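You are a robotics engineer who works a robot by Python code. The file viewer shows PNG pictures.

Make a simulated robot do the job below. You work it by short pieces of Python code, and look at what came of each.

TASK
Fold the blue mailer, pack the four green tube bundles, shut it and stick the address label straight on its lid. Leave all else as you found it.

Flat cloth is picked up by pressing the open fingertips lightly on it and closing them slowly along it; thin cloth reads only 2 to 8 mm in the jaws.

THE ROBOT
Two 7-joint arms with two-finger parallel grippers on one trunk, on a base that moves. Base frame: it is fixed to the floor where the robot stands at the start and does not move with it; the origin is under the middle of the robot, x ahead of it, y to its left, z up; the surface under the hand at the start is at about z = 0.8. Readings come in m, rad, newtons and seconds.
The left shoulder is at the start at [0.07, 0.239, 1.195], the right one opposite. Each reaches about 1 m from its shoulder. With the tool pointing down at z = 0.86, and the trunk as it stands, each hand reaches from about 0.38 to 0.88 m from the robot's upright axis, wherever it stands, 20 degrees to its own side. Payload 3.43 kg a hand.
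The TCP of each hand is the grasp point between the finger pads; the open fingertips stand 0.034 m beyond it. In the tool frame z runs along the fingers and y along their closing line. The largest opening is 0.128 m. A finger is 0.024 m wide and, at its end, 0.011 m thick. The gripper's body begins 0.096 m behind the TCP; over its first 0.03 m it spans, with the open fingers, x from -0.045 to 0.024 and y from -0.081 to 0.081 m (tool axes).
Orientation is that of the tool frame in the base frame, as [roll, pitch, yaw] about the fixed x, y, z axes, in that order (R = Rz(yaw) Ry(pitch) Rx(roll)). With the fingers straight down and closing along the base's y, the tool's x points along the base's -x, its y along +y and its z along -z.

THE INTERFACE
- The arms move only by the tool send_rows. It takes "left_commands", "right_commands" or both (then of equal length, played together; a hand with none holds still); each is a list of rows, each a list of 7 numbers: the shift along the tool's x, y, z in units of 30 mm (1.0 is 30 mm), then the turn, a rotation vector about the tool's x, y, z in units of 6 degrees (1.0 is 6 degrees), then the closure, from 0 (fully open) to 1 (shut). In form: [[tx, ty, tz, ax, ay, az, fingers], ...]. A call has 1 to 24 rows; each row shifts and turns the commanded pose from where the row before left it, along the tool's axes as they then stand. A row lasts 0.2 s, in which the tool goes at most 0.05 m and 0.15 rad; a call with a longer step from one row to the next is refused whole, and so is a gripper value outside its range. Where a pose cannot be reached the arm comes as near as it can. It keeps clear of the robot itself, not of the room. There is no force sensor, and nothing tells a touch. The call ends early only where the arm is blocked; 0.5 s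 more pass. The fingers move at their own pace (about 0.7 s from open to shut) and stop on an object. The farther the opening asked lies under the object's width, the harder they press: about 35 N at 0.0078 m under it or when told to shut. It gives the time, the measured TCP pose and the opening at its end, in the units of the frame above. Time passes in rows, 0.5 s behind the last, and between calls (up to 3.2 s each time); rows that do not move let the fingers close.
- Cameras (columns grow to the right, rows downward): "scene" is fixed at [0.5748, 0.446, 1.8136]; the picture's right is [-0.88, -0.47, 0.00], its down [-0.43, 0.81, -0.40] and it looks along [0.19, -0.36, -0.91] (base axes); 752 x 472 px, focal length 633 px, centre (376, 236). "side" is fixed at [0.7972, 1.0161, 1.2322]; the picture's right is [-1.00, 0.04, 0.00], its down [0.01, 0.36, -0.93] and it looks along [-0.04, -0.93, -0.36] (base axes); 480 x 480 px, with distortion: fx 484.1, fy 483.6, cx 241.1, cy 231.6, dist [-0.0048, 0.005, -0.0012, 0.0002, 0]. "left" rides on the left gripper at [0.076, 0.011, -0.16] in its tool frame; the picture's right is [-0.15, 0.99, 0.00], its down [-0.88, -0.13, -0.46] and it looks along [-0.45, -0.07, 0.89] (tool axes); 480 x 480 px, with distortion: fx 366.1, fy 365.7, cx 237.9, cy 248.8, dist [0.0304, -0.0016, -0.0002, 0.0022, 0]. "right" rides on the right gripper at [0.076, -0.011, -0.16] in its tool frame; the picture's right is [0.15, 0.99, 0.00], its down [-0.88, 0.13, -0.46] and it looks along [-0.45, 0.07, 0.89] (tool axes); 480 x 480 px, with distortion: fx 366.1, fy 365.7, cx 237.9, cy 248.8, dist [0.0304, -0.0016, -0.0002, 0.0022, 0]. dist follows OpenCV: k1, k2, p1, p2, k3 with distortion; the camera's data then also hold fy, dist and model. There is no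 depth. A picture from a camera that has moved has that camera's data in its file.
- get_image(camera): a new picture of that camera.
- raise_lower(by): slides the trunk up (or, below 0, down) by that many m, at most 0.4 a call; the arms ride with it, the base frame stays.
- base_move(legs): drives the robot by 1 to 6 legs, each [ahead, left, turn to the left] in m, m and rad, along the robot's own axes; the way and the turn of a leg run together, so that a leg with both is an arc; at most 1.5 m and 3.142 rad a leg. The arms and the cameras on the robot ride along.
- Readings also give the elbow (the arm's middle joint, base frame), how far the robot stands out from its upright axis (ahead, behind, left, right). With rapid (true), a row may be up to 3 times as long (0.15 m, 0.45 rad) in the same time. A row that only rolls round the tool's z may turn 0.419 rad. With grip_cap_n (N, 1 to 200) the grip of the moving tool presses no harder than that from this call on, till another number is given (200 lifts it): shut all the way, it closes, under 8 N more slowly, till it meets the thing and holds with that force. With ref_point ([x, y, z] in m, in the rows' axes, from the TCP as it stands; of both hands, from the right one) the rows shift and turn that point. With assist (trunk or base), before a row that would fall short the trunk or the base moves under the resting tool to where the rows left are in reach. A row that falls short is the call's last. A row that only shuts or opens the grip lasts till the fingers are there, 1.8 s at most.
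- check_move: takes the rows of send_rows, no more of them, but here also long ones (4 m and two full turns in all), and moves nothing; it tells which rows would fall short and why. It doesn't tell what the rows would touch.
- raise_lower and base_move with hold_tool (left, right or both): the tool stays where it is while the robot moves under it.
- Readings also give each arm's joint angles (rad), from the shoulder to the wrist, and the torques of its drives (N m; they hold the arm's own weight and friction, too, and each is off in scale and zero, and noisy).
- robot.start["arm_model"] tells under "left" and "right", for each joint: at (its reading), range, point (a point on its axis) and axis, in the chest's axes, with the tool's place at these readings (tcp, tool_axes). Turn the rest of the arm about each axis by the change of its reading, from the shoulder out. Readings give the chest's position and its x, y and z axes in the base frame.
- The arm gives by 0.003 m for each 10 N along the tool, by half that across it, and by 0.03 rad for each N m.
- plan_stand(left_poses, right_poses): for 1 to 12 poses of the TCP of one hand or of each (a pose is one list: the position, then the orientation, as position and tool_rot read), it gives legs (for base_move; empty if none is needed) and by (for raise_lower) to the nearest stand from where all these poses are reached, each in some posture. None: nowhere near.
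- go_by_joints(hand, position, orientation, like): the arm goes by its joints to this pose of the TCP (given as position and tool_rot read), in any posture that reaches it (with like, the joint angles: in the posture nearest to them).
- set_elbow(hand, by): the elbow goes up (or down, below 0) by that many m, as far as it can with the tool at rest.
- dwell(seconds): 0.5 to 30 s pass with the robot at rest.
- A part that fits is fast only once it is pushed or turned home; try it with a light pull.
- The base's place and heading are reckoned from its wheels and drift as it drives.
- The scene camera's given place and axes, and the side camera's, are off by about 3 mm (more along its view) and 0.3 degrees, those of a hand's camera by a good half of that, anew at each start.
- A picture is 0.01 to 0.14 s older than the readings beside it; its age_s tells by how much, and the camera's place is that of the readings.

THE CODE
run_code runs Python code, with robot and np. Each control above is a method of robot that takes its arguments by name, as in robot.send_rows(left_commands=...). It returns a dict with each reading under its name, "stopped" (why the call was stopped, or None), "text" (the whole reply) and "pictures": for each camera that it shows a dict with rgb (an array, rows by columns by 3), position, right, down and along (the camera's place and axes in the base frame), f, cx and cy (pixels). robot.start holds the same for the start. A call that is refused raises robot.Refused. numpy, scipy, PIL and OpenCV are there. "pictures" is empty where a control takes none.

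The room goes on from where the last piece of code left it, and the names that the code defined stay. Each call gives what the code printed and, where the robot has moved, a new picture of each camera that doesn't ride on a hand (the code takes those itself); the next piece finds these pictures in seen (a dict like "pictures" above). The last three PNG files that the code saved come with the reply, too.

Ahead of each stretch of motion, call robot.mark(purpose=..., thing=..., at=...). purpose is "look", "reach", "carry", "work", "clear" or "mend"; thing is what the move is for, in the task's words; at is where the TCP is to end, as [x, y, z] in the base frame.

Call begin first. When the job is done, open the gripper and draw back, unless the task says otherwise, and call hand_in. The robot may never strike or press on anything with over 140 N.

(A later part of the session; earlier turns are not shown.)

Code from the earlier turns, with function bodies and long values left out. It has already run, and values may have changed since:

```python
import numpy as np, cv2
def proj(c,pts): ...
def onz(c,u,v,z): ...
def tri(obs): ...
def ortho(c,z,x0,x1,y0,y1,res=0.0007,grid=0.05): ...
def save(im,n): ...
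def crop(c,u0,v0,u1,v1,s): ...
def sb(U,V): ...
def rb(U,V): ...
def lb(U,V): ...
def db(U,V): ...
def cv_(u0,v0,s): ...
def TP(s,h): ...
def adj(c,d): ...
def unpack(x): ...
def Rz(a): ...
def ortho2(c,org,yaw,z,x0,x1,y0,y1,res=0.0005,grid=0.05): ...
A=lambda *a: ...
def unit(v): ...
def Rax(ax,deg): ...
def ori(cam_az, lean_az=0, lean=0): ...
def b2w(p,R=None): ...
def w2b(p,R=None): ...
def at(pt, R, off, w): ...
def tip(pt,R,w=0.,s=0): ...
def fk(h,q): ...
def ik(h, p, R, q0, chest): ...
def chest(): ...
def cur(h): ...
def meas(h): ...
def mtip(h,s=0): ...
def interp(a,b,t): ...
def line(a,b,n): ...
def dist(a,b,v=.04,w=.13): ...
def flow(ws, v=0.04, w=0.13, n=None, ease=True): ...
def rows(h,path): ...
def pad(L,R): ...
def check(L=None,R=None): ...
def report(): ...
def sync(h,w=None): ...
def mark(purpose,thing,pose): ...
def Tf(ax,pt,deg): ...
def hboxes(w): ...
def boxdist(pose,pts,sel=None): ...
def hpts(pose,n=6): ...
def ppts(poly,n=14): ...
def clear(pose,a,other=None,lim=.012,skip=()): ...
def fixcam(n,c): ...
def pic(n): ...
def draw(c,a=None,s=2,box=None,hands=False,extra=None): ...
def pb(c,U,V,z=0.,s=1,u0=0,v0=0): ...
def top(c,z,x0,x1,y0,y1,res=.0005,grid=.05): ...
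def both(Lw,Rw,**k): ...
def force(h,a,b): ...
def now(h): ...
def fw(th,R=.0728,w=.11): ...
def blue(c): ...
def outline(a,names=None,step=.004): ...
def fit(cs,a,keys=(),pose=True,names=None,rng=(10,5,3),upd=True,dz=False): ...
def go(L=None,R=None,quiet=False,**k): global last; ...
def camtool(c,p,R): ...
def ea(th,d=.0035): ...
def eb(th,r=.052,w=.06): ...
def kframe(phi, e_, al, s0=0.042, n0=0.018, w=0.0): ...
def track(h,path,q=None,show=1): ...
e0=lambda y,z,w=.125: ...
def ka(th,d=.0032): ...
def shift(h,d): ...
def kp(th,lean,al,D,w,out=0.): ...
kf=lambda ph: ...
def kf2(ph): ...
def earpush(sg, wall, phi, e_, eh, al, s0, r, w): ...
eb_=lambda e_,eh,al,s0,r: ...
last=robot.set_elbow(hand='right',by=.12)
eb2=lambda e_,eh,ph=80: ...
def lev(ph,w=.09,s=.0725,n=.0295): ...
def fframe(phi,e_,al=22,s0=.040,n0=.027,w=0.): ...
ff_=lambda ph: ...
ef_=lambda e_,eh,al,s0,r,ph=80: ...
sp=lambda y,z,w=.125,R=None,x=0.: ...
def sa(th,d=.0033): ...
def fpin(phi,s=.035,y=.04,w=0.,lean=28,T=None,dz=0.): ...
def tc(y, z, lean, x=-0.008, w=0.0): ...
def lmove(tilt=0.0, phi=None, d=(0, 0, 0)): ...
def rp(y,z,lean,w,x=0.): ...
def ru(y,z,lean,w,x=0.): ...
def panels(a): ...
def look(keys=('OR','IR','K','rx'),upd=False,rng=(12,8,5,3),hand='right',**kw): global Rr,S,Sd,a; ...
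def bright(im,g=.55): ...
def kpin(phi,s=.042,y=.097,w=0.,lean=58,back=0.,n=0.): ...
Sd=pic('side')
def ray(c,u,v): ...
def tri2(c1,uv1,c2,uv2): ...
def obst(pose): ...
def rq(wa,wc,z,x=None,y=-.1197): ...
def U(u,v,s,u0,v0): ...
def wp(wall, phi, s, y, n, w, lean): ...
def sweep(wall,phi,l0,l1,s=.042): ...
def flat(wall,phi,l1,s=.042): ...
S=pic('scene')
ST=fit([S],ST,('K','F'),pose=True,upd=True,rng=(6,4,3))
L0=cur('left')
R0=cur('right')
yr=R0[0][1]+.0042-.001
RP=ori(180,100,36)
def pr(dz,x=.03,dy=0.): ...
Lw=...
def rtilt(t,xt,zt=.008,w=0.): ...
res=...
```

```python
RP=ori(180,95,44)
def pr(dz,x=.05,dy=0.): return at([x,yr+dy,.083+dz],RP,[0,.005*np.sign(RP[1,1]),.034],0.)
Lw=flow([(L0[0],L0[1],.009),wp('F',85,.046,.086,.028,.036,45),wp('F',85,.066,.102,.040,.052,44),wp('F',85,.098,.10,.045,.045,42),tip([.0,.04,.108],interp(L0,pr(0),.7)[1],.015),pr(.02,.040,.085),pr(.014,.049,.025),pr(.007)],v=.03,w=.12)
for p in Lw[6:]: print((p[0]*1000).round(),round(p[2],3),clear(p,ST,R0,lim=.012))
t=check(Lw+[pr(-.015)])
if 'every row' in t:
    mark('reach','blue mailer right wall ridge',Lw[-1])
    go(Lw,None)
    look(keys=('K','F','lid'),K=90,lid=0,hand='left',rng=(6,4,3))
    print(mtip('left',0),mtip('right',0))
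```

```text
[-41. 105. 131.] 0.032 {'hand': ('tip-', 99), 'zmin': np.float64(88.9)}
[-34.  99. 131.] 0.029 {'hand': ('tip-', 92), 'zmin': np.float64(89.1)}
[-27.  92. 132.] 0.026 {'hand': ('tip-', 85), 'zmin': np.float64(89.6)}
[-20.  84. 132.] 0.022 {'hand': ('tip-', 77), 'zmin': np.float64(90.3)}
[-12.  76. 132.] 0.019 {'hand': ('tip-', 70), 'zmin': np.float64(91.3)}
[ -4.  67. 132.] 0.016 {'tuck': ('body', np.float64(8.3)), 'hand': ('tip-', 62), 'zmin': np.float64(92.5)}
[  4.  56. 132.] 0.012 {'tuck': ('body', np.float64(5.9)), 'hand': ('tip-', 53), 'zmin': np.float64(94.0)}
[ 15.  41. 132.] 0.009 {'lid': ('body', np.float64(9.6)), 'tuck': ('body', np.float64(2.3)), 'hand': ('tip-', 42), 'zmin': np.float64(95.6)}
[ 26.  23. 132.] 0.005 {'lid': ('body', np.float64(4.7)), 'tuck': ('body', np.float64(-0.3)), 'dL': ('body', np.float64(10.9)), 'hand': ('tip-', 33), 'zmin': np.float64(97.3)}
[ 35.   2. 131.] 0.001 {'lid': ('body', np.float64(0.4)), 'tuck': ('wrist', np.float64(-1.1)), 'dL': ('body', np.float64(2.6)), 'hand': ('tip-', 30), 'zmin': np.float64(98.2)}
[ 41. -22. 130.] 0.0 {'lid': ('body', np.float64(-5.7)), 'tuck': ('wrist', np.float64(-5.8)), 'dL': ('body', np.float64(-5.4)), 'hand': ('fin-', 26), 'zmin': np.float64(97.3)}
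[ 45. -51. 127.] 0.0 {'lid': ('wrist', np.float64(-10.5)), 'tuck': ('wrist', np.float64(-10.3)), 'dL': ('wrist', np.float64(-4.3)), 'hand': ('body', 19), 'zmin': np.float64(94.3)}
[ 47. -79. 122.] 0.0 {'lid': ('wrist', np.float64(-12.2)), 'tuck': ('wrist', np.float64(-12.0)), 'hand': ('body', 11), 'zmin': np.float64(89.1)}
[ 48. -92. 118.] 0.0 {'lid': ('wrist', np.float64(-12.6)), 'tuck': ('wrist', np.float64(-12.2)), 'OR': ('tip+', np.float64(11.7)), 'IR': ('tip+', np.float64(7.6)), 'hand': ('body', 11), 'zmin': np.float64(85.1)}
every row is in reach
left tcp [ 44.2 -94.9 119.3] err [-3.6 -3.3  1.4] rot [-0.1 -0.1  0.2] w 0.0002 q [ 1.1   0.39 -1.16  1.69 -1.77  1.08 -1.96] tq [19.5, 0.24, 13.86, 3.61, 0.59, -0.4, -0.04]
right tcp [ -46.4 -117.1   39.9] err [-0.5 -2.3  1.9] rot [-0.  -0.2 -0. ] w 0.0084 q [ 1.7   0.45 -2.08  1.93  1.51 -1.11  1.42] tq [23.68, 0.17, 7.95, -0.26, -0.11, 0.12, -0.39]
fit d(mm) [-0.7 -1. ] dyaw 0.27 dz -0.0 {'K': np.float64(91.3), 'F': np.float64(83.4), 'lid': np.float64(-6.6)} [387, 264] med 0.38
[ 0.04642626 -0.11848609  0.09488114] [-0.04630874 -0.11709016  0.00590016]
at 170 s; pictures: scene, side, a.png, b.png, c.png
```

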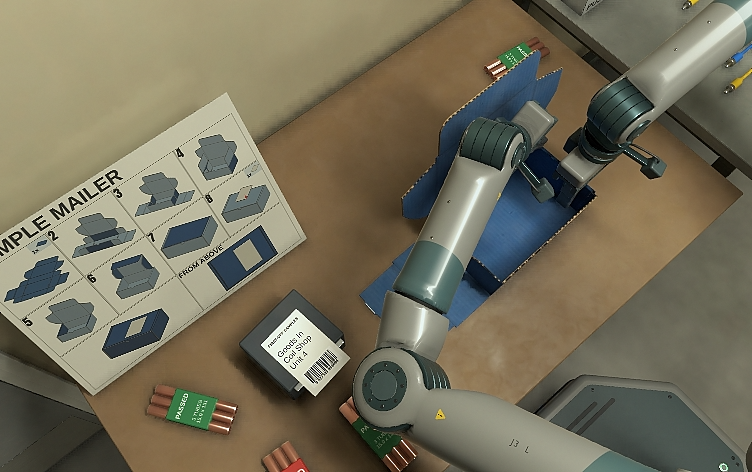

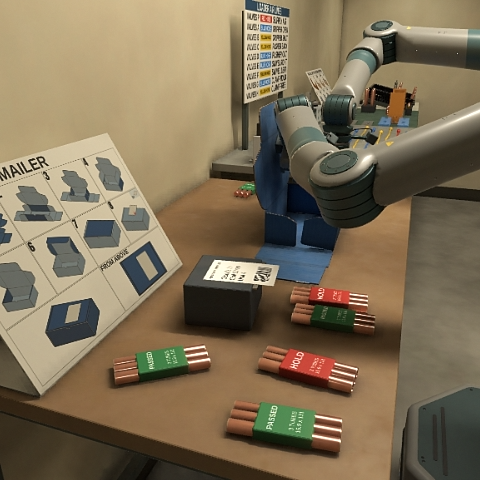

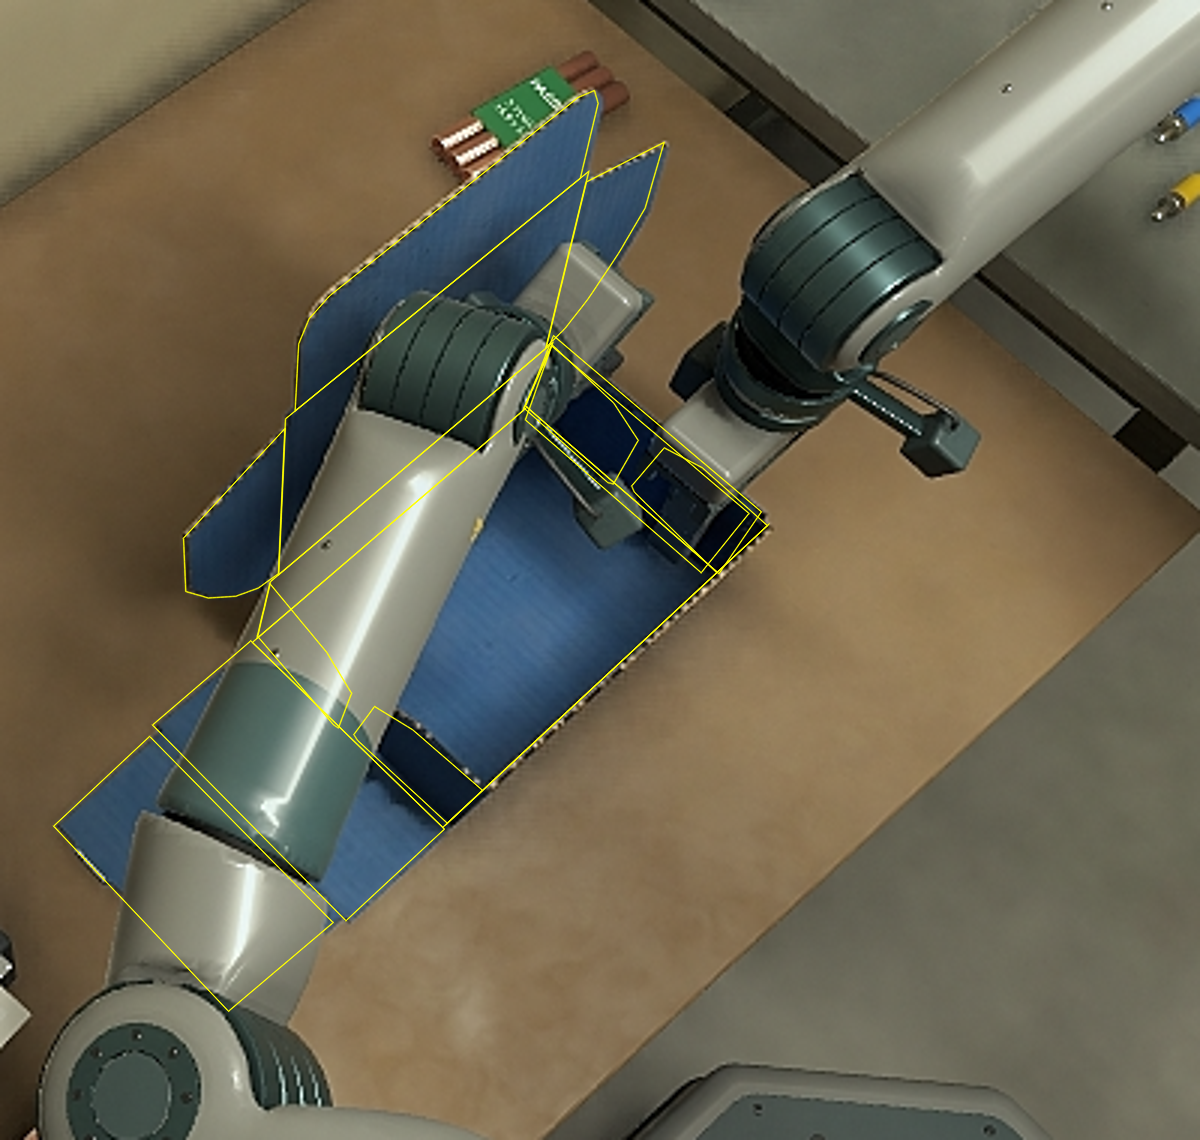

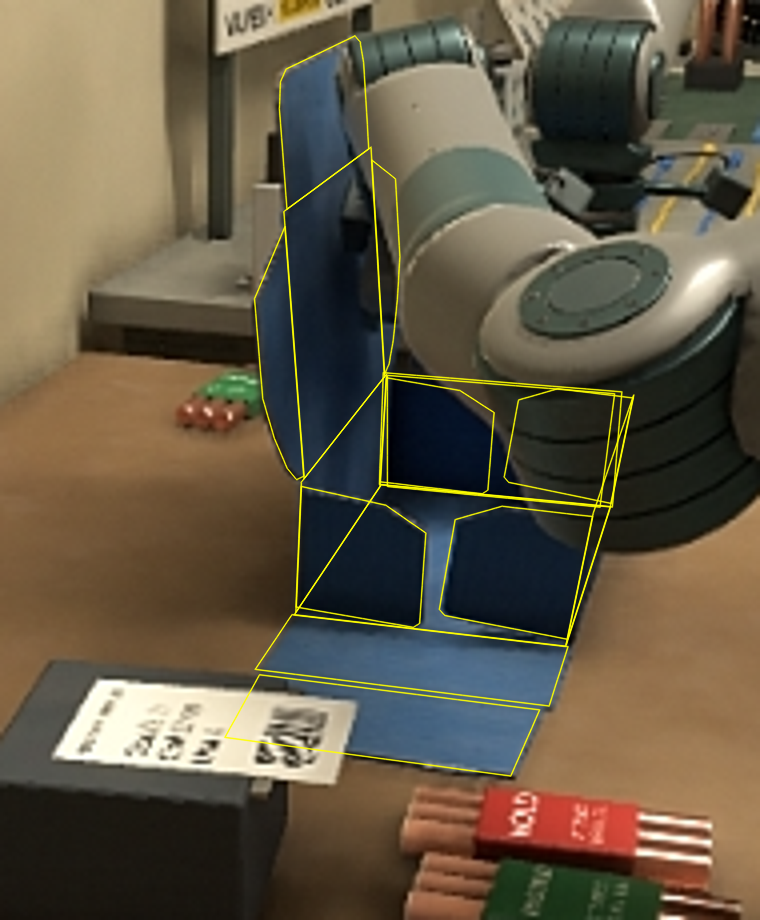

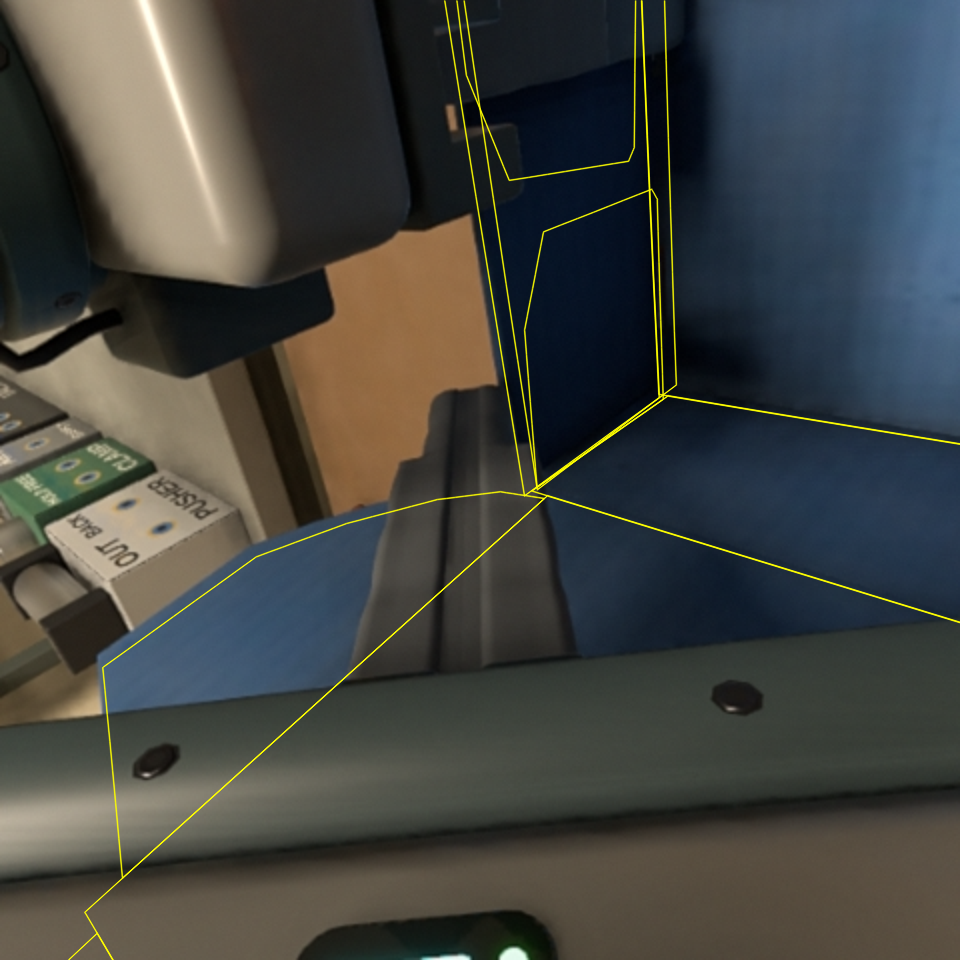

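```python
b_=last
mark('work','blue mailer right wall ridge',pr(-.004))
go([pr(0,dy=-.001),pr(-.008,dy=-.001)],None)
R0=cur('right')
go([pr(-.012,dy=-.001),pr(-.018,dy=-.001),pr(-.021,dy=-.001)],[R0]*3,grip_cap_n=10)
print(force('left',b_,last),mtip('left'))
Lr=pic('left');Rr=pic('right')
save(bright(crop(Lr,200,0,400,260,5),.45),'a.png');save(bright(crop(Rr,190,120,300,240,9),.5),'c.png')
```

```text
left tcp [ 46.3 -95.8 110.4] err [-1.5 -3.1  7.5] rot [-0.6 -0.3  0.2] w 0.0002 q [ 1.09  0.39 -1.17  1.68 -1.78  1.06 -1.98] tq [14.14, 1.16, 5.98, -0.03, -0.08, 1.25, -0.14]
right tcp [ -46.4 -117.    39.8] err [-0.5 -2.2  1.8] rot [-0.  -0.2 -0.1] w 0.0084 q [ 1.7   0.45 -2.08  1.93  1.51 -1.11  1.42] tq [23.06, -1.79, 7.4, 0.62, 0.52, -0.29, -0.4]
left tcp [ 46.  -95.6 110. ] err [-1.9 -3.  20.1] rot [-1.8 -0.2  0. ] w 0.0002 q [ 1.08  0.39 -1.16  1.66 -1.77  1.04 -2.  ] tq [7.18, 3.62, -4.38, -6.94, -2.36, 3.19, -0.28]
right tcp [ -46.4 -117.    39.6] err [-0.5 -2.2  1.6] rot [-0.1 -0.3 -0.3] w 0.0088 q [ 1.7   0.45 -2.08  1.92  1.51 -1.11  1.42] tq [23.42, -1.4, 8.33, 1.86, 0.34, 0.41, -0.17]
[-9.6  9.  34.1] [ 0.04809341 -0.1198887   0.08630043]
at 172 s; pictures: scene, side, a.png, c.png
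```

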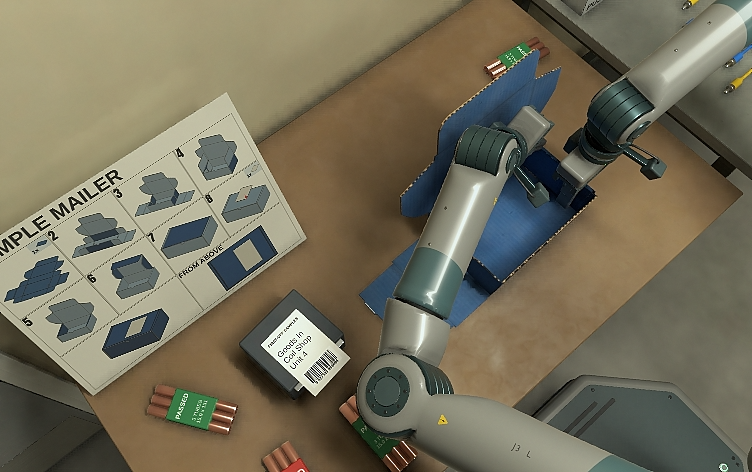

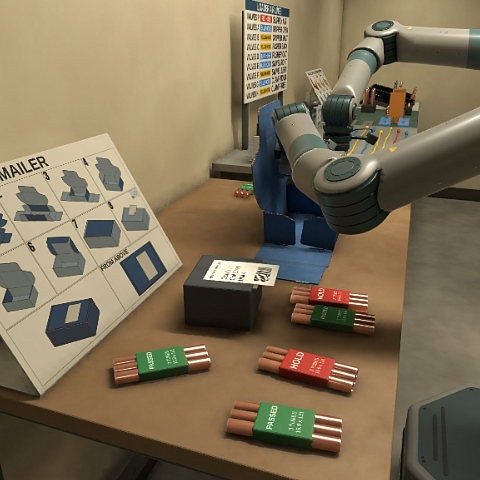

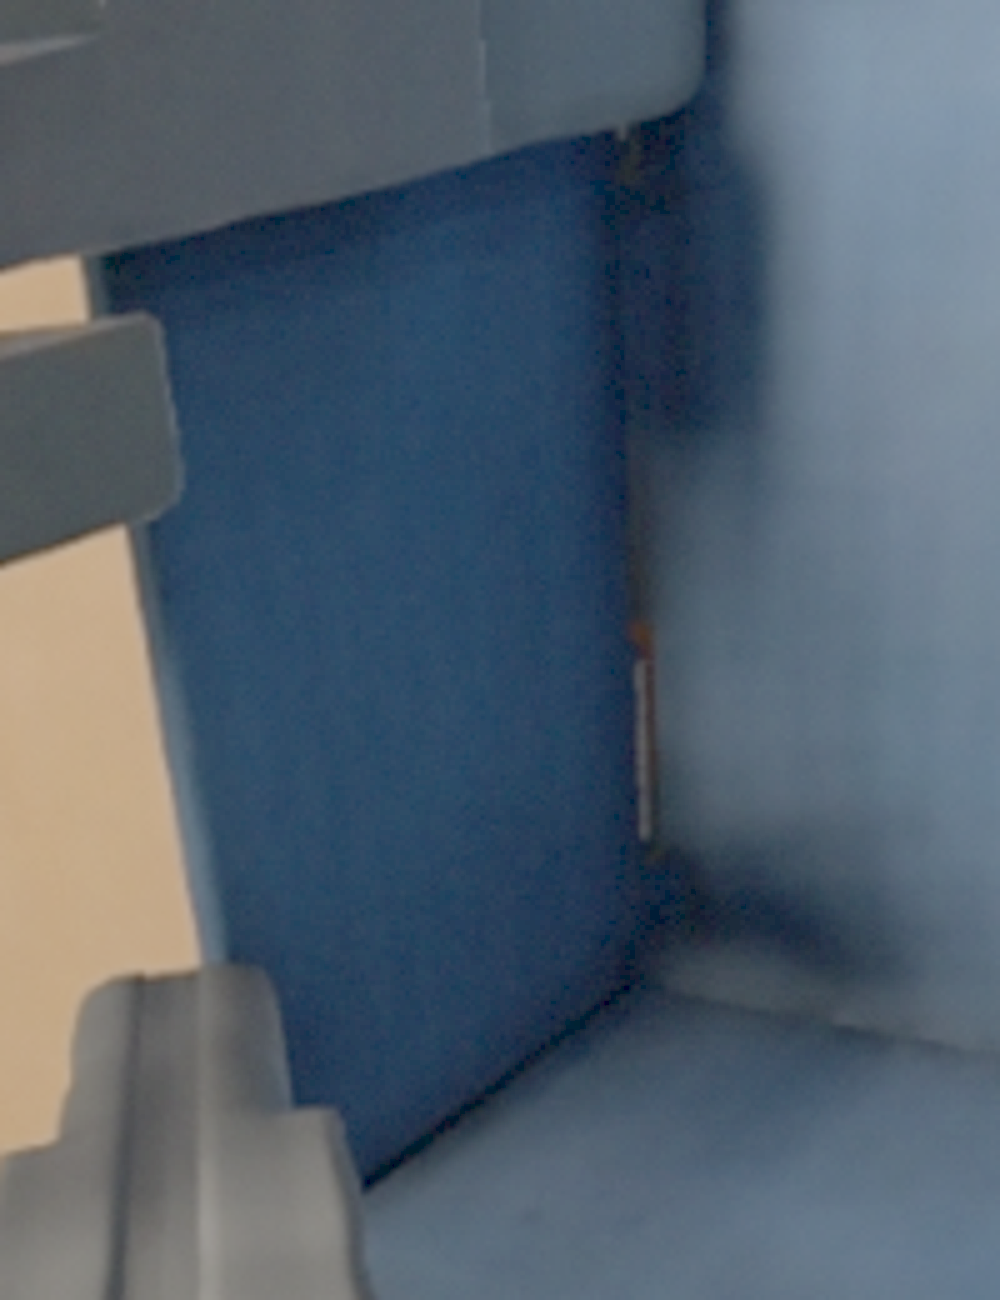

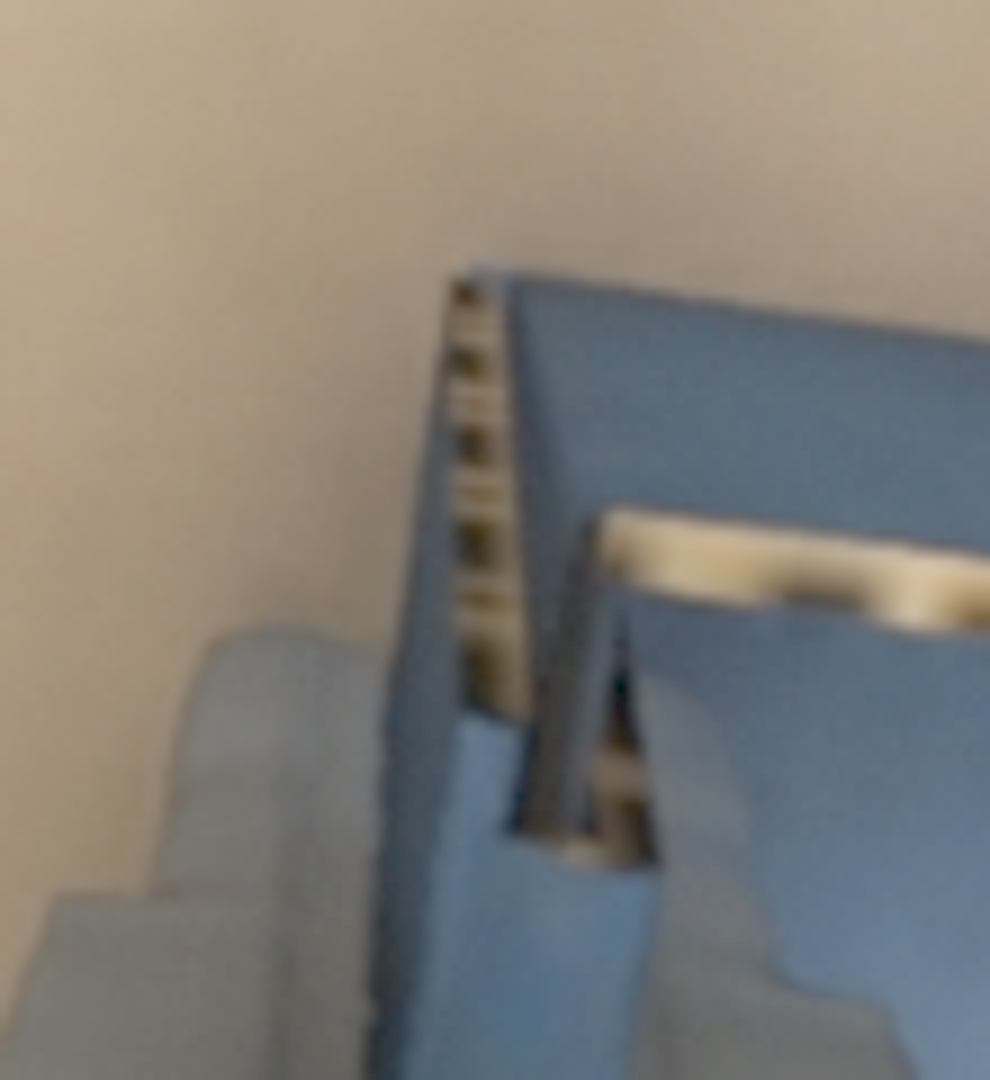

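```python
mark('work','blue mailer right side wall',pr(.008))
R0=cur('right')
go([pr(-.01,dy=-.001),pr(.002),pr(.008,dy=.002),pr(.008,dy=.002)],[R0,R0,(R0[0],R0[1],.013),(R0[0],R0[1],.018)],grip_cap_n=200)
Lr=pic('left');Rr=pic('right')
save(bright(crop(Lr,200,0,400,260,5),.45),'a.png');save(bright(crop(Rr,190,120,300,240,9),.5),'c.png')
```

```text
left tcp [ 49.1 -92.7 121.6] err [ 1.3 -3.1  2.7] rot [-0.1  0.1  0.1] w 0.0002 q [ 1.11  0.39 -1.16  1.68 -1.76  1.08 -1.97] tq [19.28, -0.55, 13.29, 3.32, 0.77, -0.39, -0.1]
right tcp [ -45.9 -116.3   39.5] err [-0.  -1.5  1.5] rot [ 0.  -0.3  0.2] w 0.0183 q [ 1.7   0.45 -2.08  1.93  1.51 -1.11  1.42] tq [26.25, -0.34, 8.33, -0.24, -0.39, 0.05, -0.05]
at 173 s; pictures: scene, side, a.png, c.png
```

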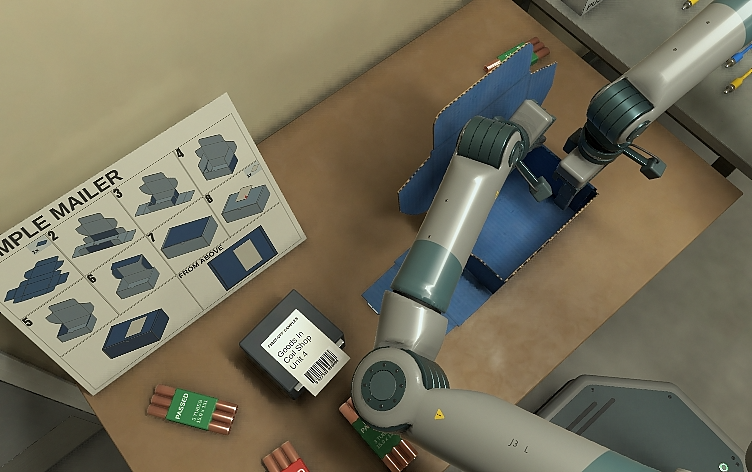

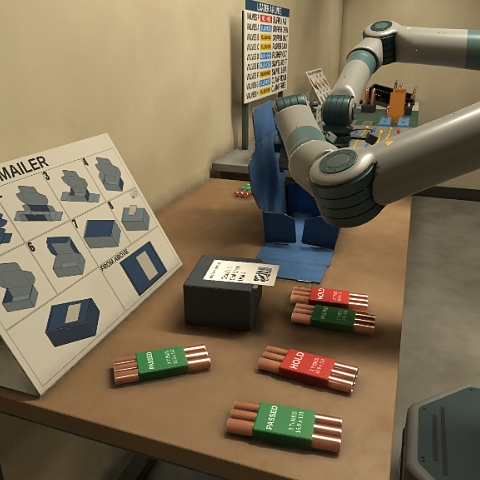

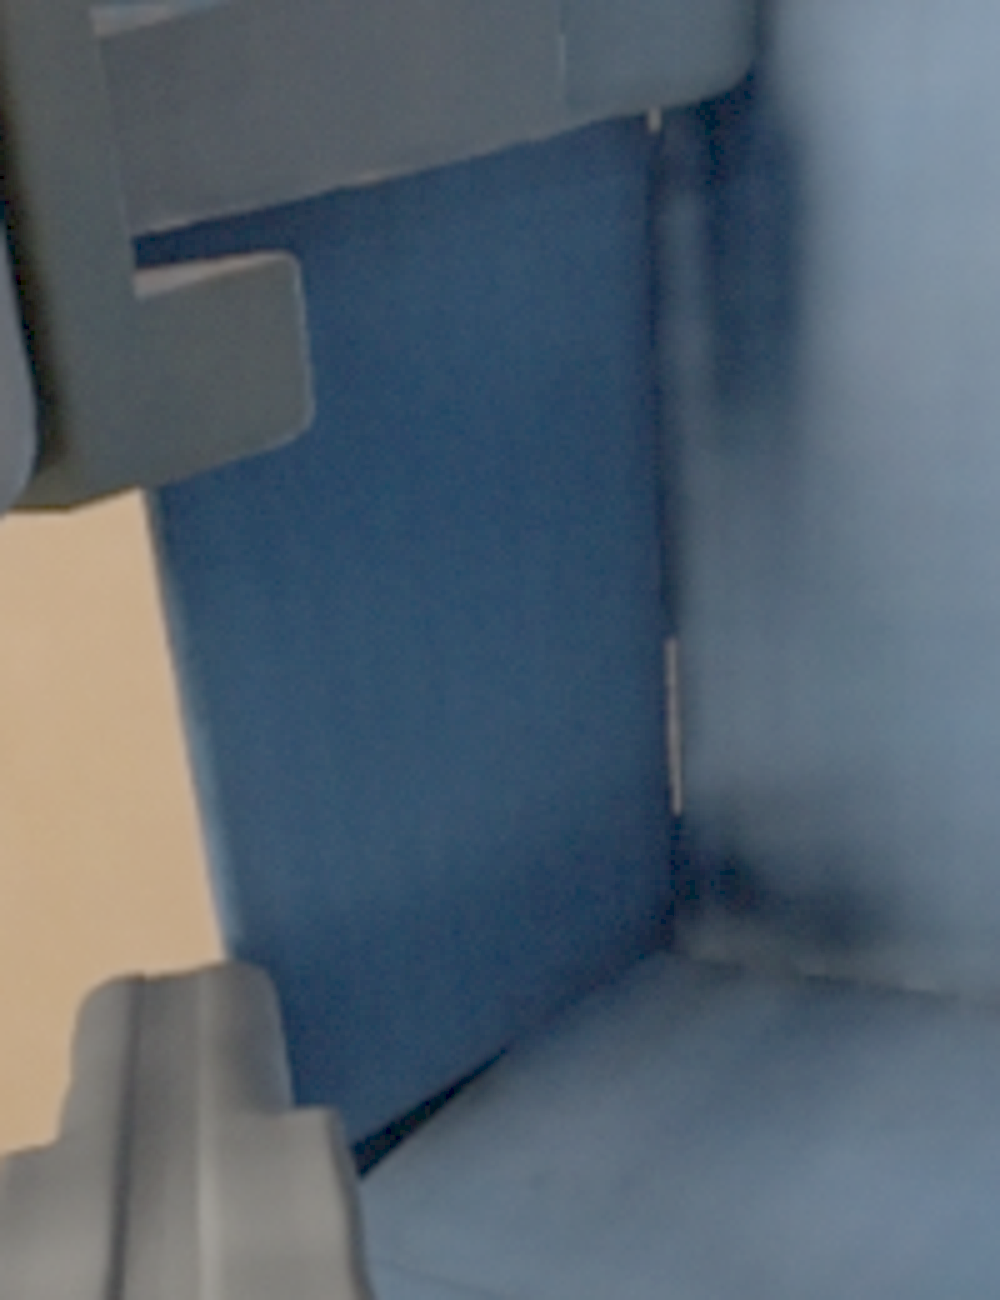

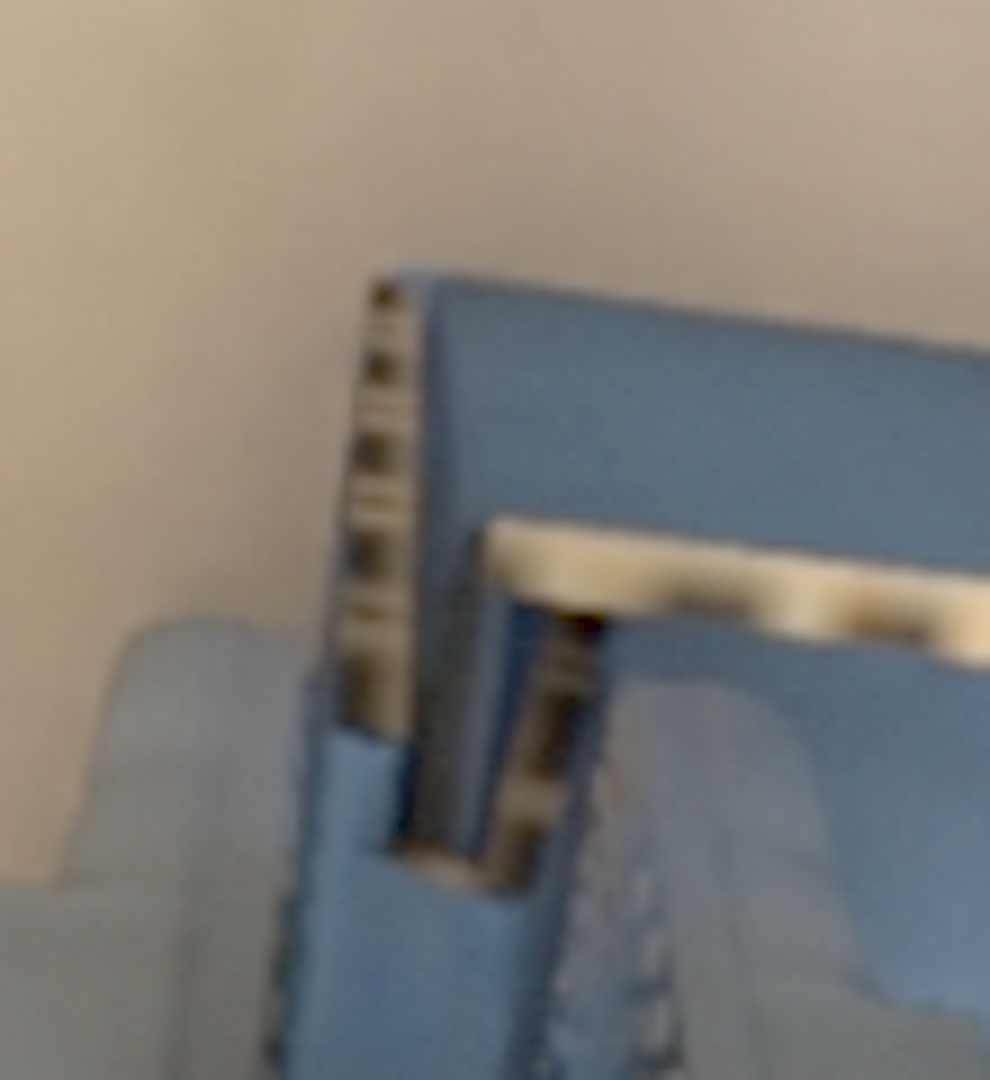

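```python
L0=cur('left');RL=ori(180,90,0)
Lw=flow([L0,pr(.016,.04,.05),tip([.008,.06,.102],ori(180,92,20),.03),tip([0,.118,.092],ori(180,90,3),.04),tip([0,.120,.068],RL,.04)],v=.035,w=.1)
for p in Lw: print((p[0]*1000).round(),round(p[2],3),clear(p,dict(ST,K=85),cur('right'),lim=.008))
t=check(Lw)
if 'every row' in t:
    mark('reach','blue mailer left ears',Lw[-1])
    go(Lw,None)
    look(keys=('K','F','lid'),K=84,F=83,lid=-2,hand='left',rng=(8,5,3))
```

```text
[ 44. -70. 123.] 0.0 {'lid': ('body', np.float64(4.1)), 'hand': ('body', 8), 'zmin': np.float64(89.8)}
[ 37. -40. 127.] 0.0 {'hand': ('fin-', 21), 'zmin': np.float64(94.1)}
[ 30. -12. 130.] 0.007 {'hand': ('fin-', 17), 'zmin': np.float64(93.3)}
[ 23.  15. 132.] 0.014 {'hand': ('tip-', 27), 'zmin': np.float64(92.9)}
[ 15.  40. 133.] 0.02 {'hand': ('tip-', 45), 'zmin': np.float64(92.8)}
[ 10.  62. 134.] 0.027 {'hand': ('tip-', 64), 'zmin': np.float64(92.9)}
[  6.  81. 134.] 0.032 {'hand': ('tip-', 83), 'zmin': np.float64(93.2)}
[  3. 101. 132.] 0.035 {'hand': ('fin-', 101), 'zmin': np.float64(93.2)}
[  1. 116. 129.] 0.038 {'hand': ('body', 107), 'zmin': np.float64(92.1)}
[  0. 120. 120.] 0.04 {'hand': ('body', 93), 'zmin': np.float64(84.8)}
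[ -0. 120. 102.] 0.04 {'hand': ('body', 80), 'zmin': np.float64(68.0)}
every row is in reach
left tcp [ -0.3 119.3 102.7] err [-0.3 -0.7  0.7] rot [-0.1 -0.2 -0. ] w 0.0397 q [ 1.33  0.57 -1.38  1.88 -1.75  1.68 -1.82] tq [18.16, 0.54, 13.86, 1.26, 0.4, 0.16, -0.08]
right tcp [ -45.9 -116.1   39.3] err [ 0.  -1.3  1.3] rot [ 0.  -0.3  0.2] w 0.0183 q [ 1.7   0.45 -2.08  1.93  1.51 -1.11  1.42] tq [26.65, -0.41, 9.17, 0.5, -0.31, 0.11, -0.01]
fit d(mm) [-1.3 -4.4] dyaw 0.41 dz -0.0 {'K': np.float64(85.5), 'F': np.float64(85.7), 'lid': np.float64(-3.3)} [372, 383] med 0.46
at 176 s; pictures: scene, side, a.png, b.png, c.png
```

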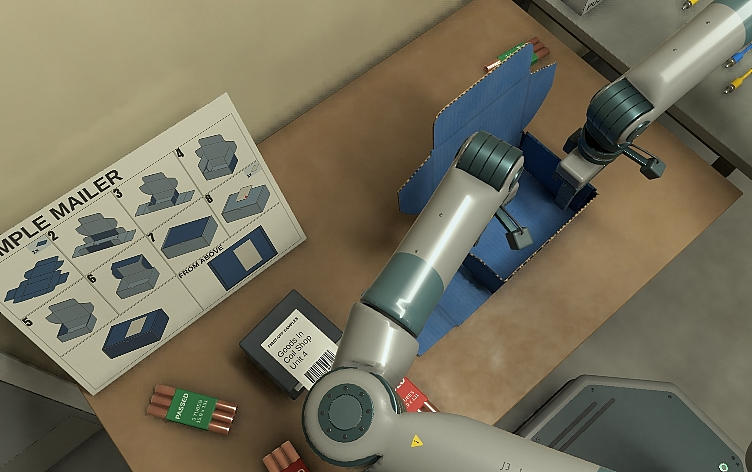

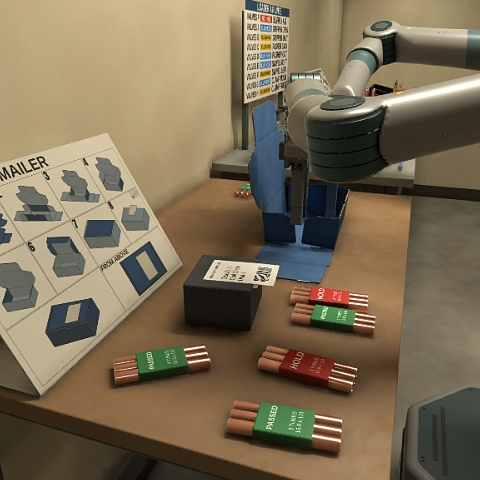

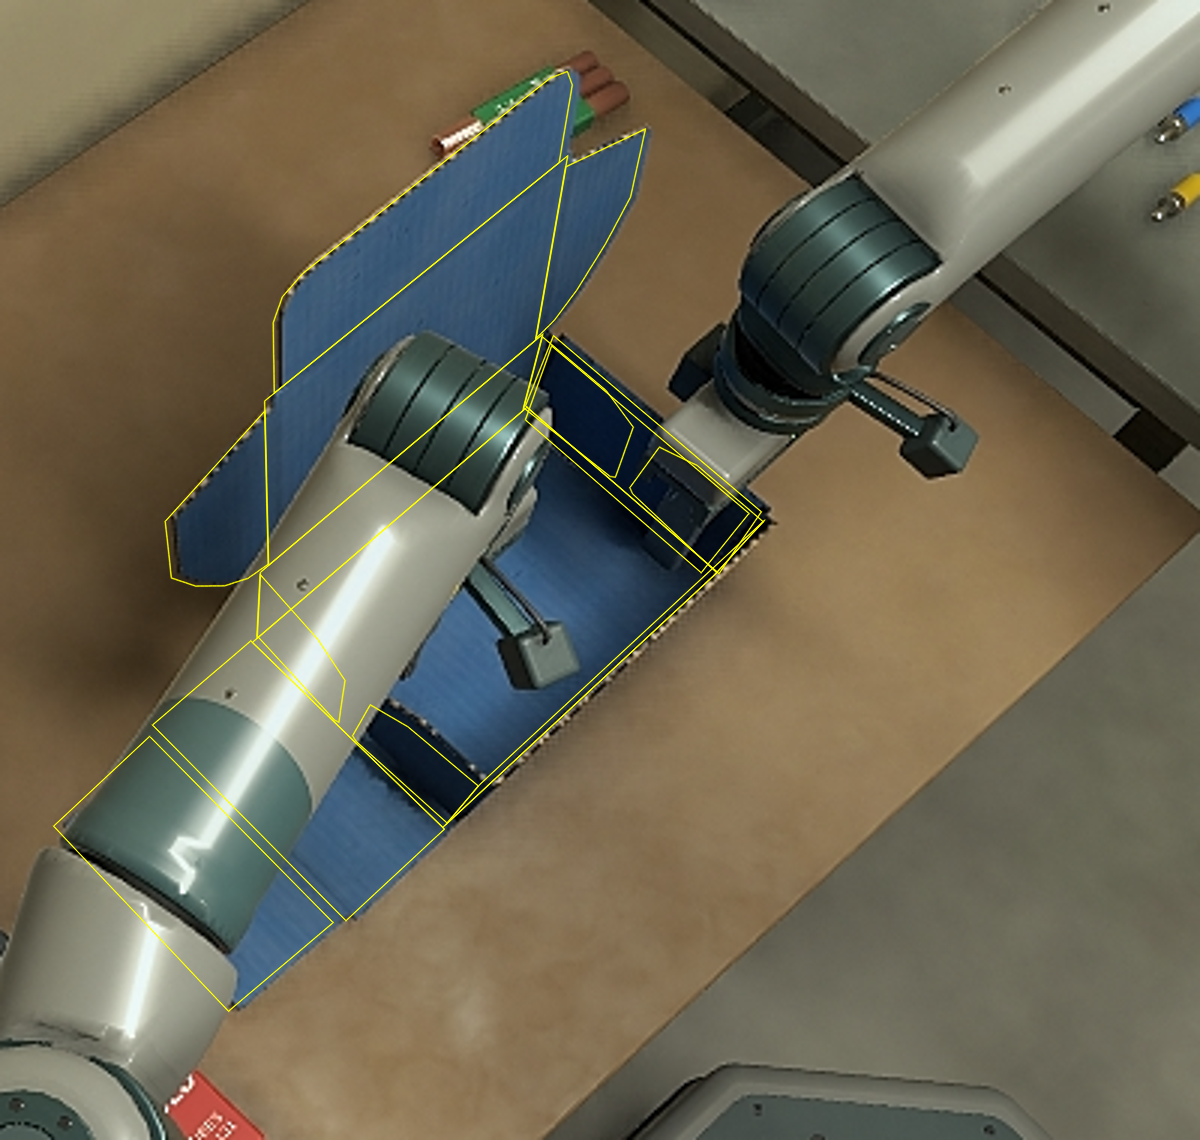

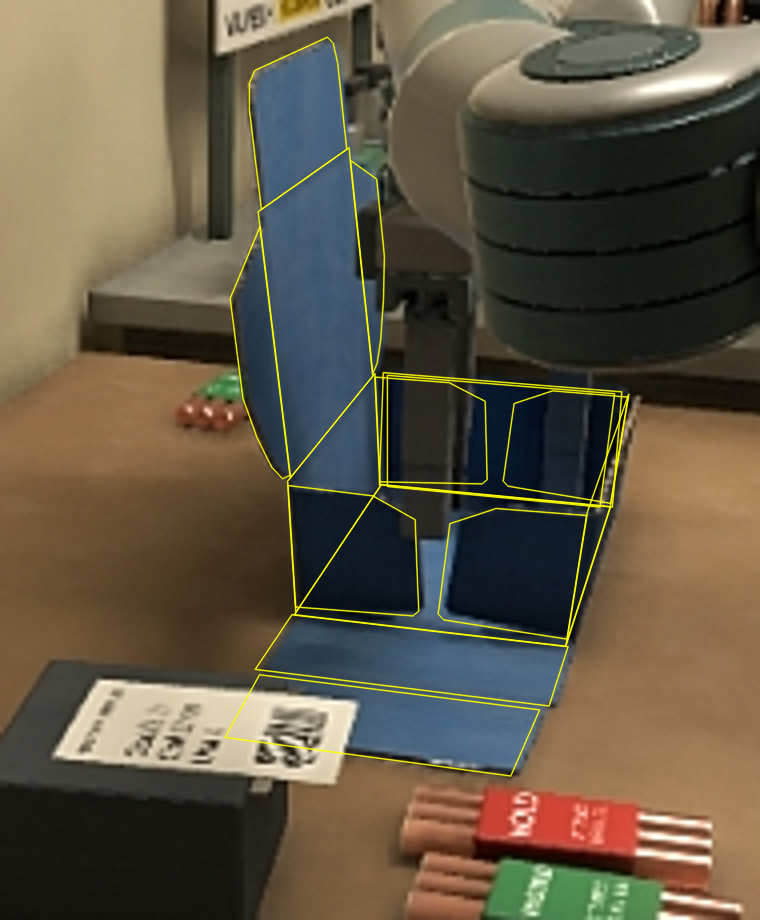

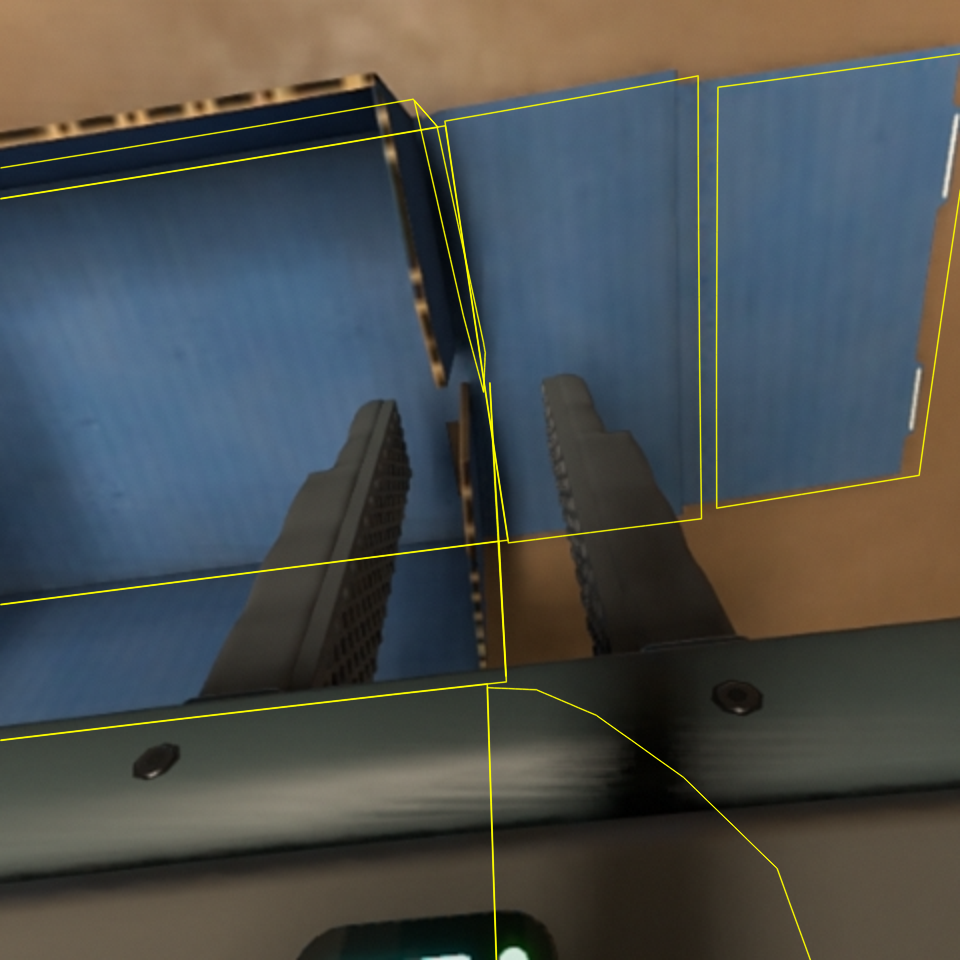

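```python
ST.update(K=85,F=83,lid=-3,eKL=86,eFL=87,rx=0.)
ST=fit([S],ST,('K','F','lid'),pose=True,upd=True,rng=(8,5,3))
a=fit([Rr],ST,('F',),pose=True,upd=False,rng=(8,5,3))
print(mtip('left'),cur('left')[0],mtip('right'))
save(draw(Rr,ST,2),'c.png');save(draw(Sd,ST,8,(250,190,370,270),hands=True),'b.png')
```

```text
fit d(mm) [-0.4 -4.5] dyaw 0.51 dz -0.0 {'K': np.float64(87.2), 'F': np.float64(83.9), 'lid': np.float64(-5.5)} [361] med 0.34
fit d(mm) [-3.1 -3.1] dyaw -0.73 dz 0.0 {'F': np.float64(85.7)} [137] med 0.28
[0.00129928 0.12369561 0.0687002 ] [0.00155389 0.1244562  0.102     ] [-0.04627462 -0.11115564  0.00530062]
at 176 s; pictures: c.png, b.png
```

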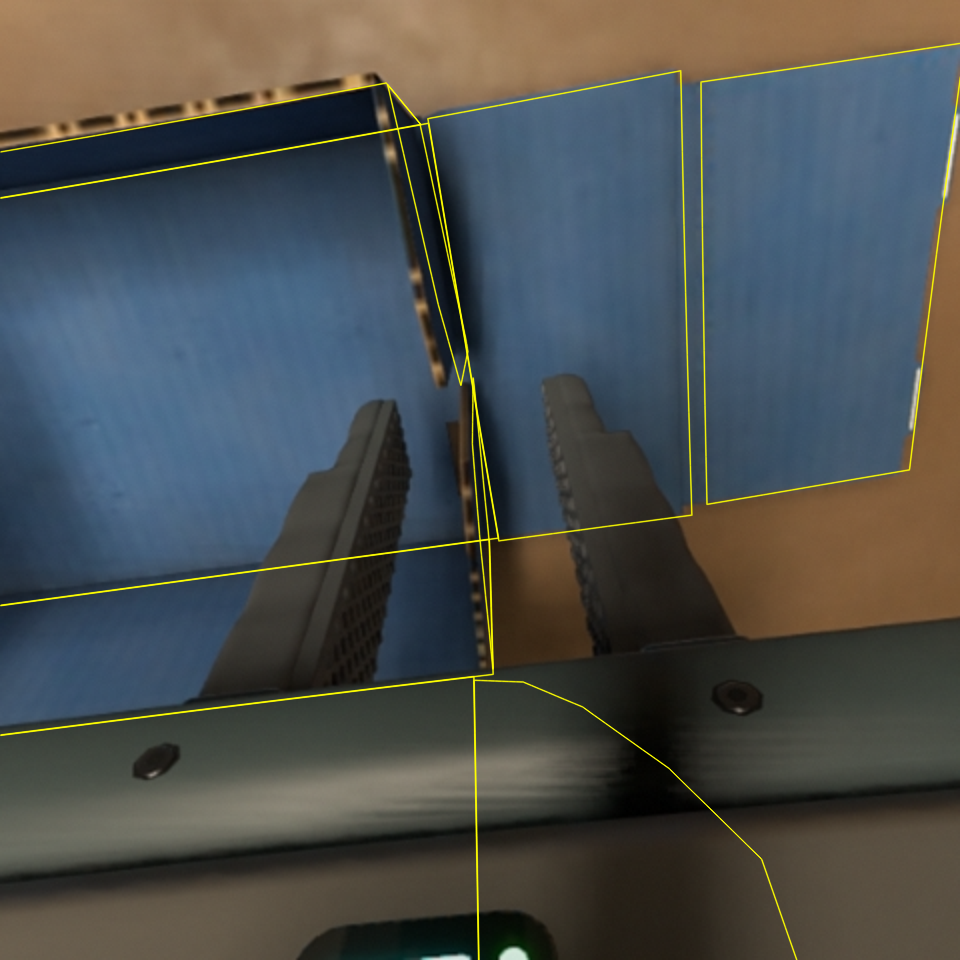

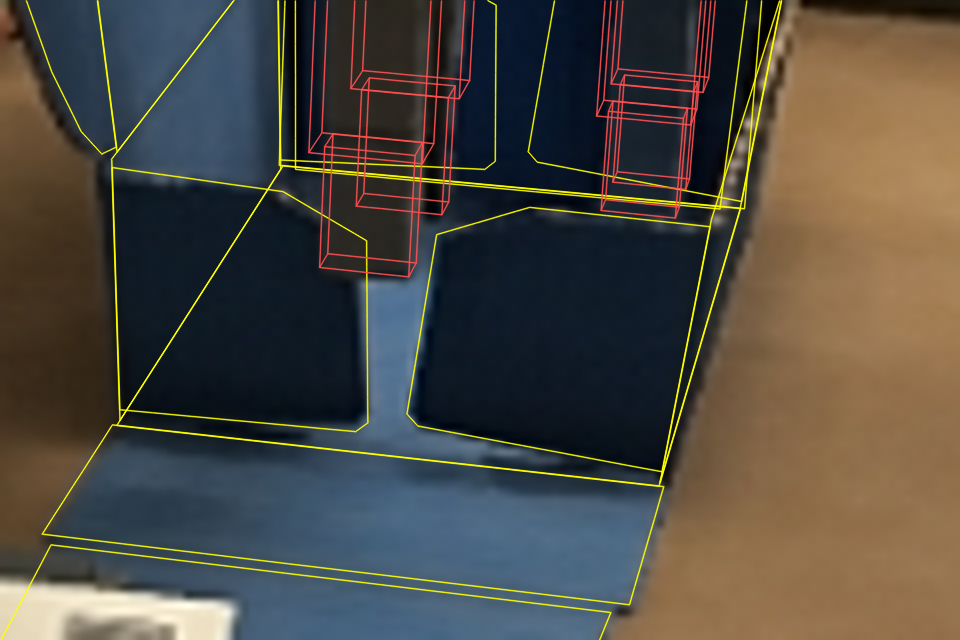

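```python
def le(z,w,y=.1165): return tip([0,y,z],RL,w)
Lw=[le(.058,.036,.122),le(.042,.03,.119),le(.034,.02,.117),le(.034,.0006),le(.033,.0006),le(.026,.0006),le(.018,.0006),le(.010,.0006),le(.005,.0006)]
b_=last
mark('work','blue mailer left ears',Lw[-1])
go(Lw,None)
print(force('left',b_,last),mtip('left'))
look(keys=('K','F','lid'),K=89,F=89,lid=-4,eKL=90,eFL=90,hand='left',rng=(8,5,3))
save(draw(Sd,a,8,(250,190,370,270)),'b.png');save(bright(crop(pic('right'),190,120,300,240,9),.5),'d.png')
```

```text
left tcp [  0.7 111.2  56.8] err [ 0.7 -5.3 17.8] rot [-0.2 -0.5  0.1] w 0.0027 q [ 1.26  0.55 -1.42  1.84 -1.84  1.62 -1.82] tq [6.6, 0.95, -1.5, -4.26, -0.86, -0.22, -0.02]
right tcp [ -48.3 -110.7   38.8] err [-1.8 -0.9  0.8] rot [ 0.  -0.3  0.2] w 0.0184 q [ 1.69  0.45 -2.08  1.92  1.51 -1.1   1.41] tq [27.0, -0.24, 8.4, -0.03, -0.42, -0.11, -0.11]
[-5.9  0.2 34.2] [0.00097579 0.11110461 0.0228016 ]
fit d(mm) [-3.4  0.3] dyaw -0.07 dz -0.0 {'K': np.float64(88.2), 'F': np.float64(83.3), 'lid': np.float64(-1.8)} [267, 326] med 0.22
at 179 s; pictures: scene, side, c.png, b.png, d.png
```

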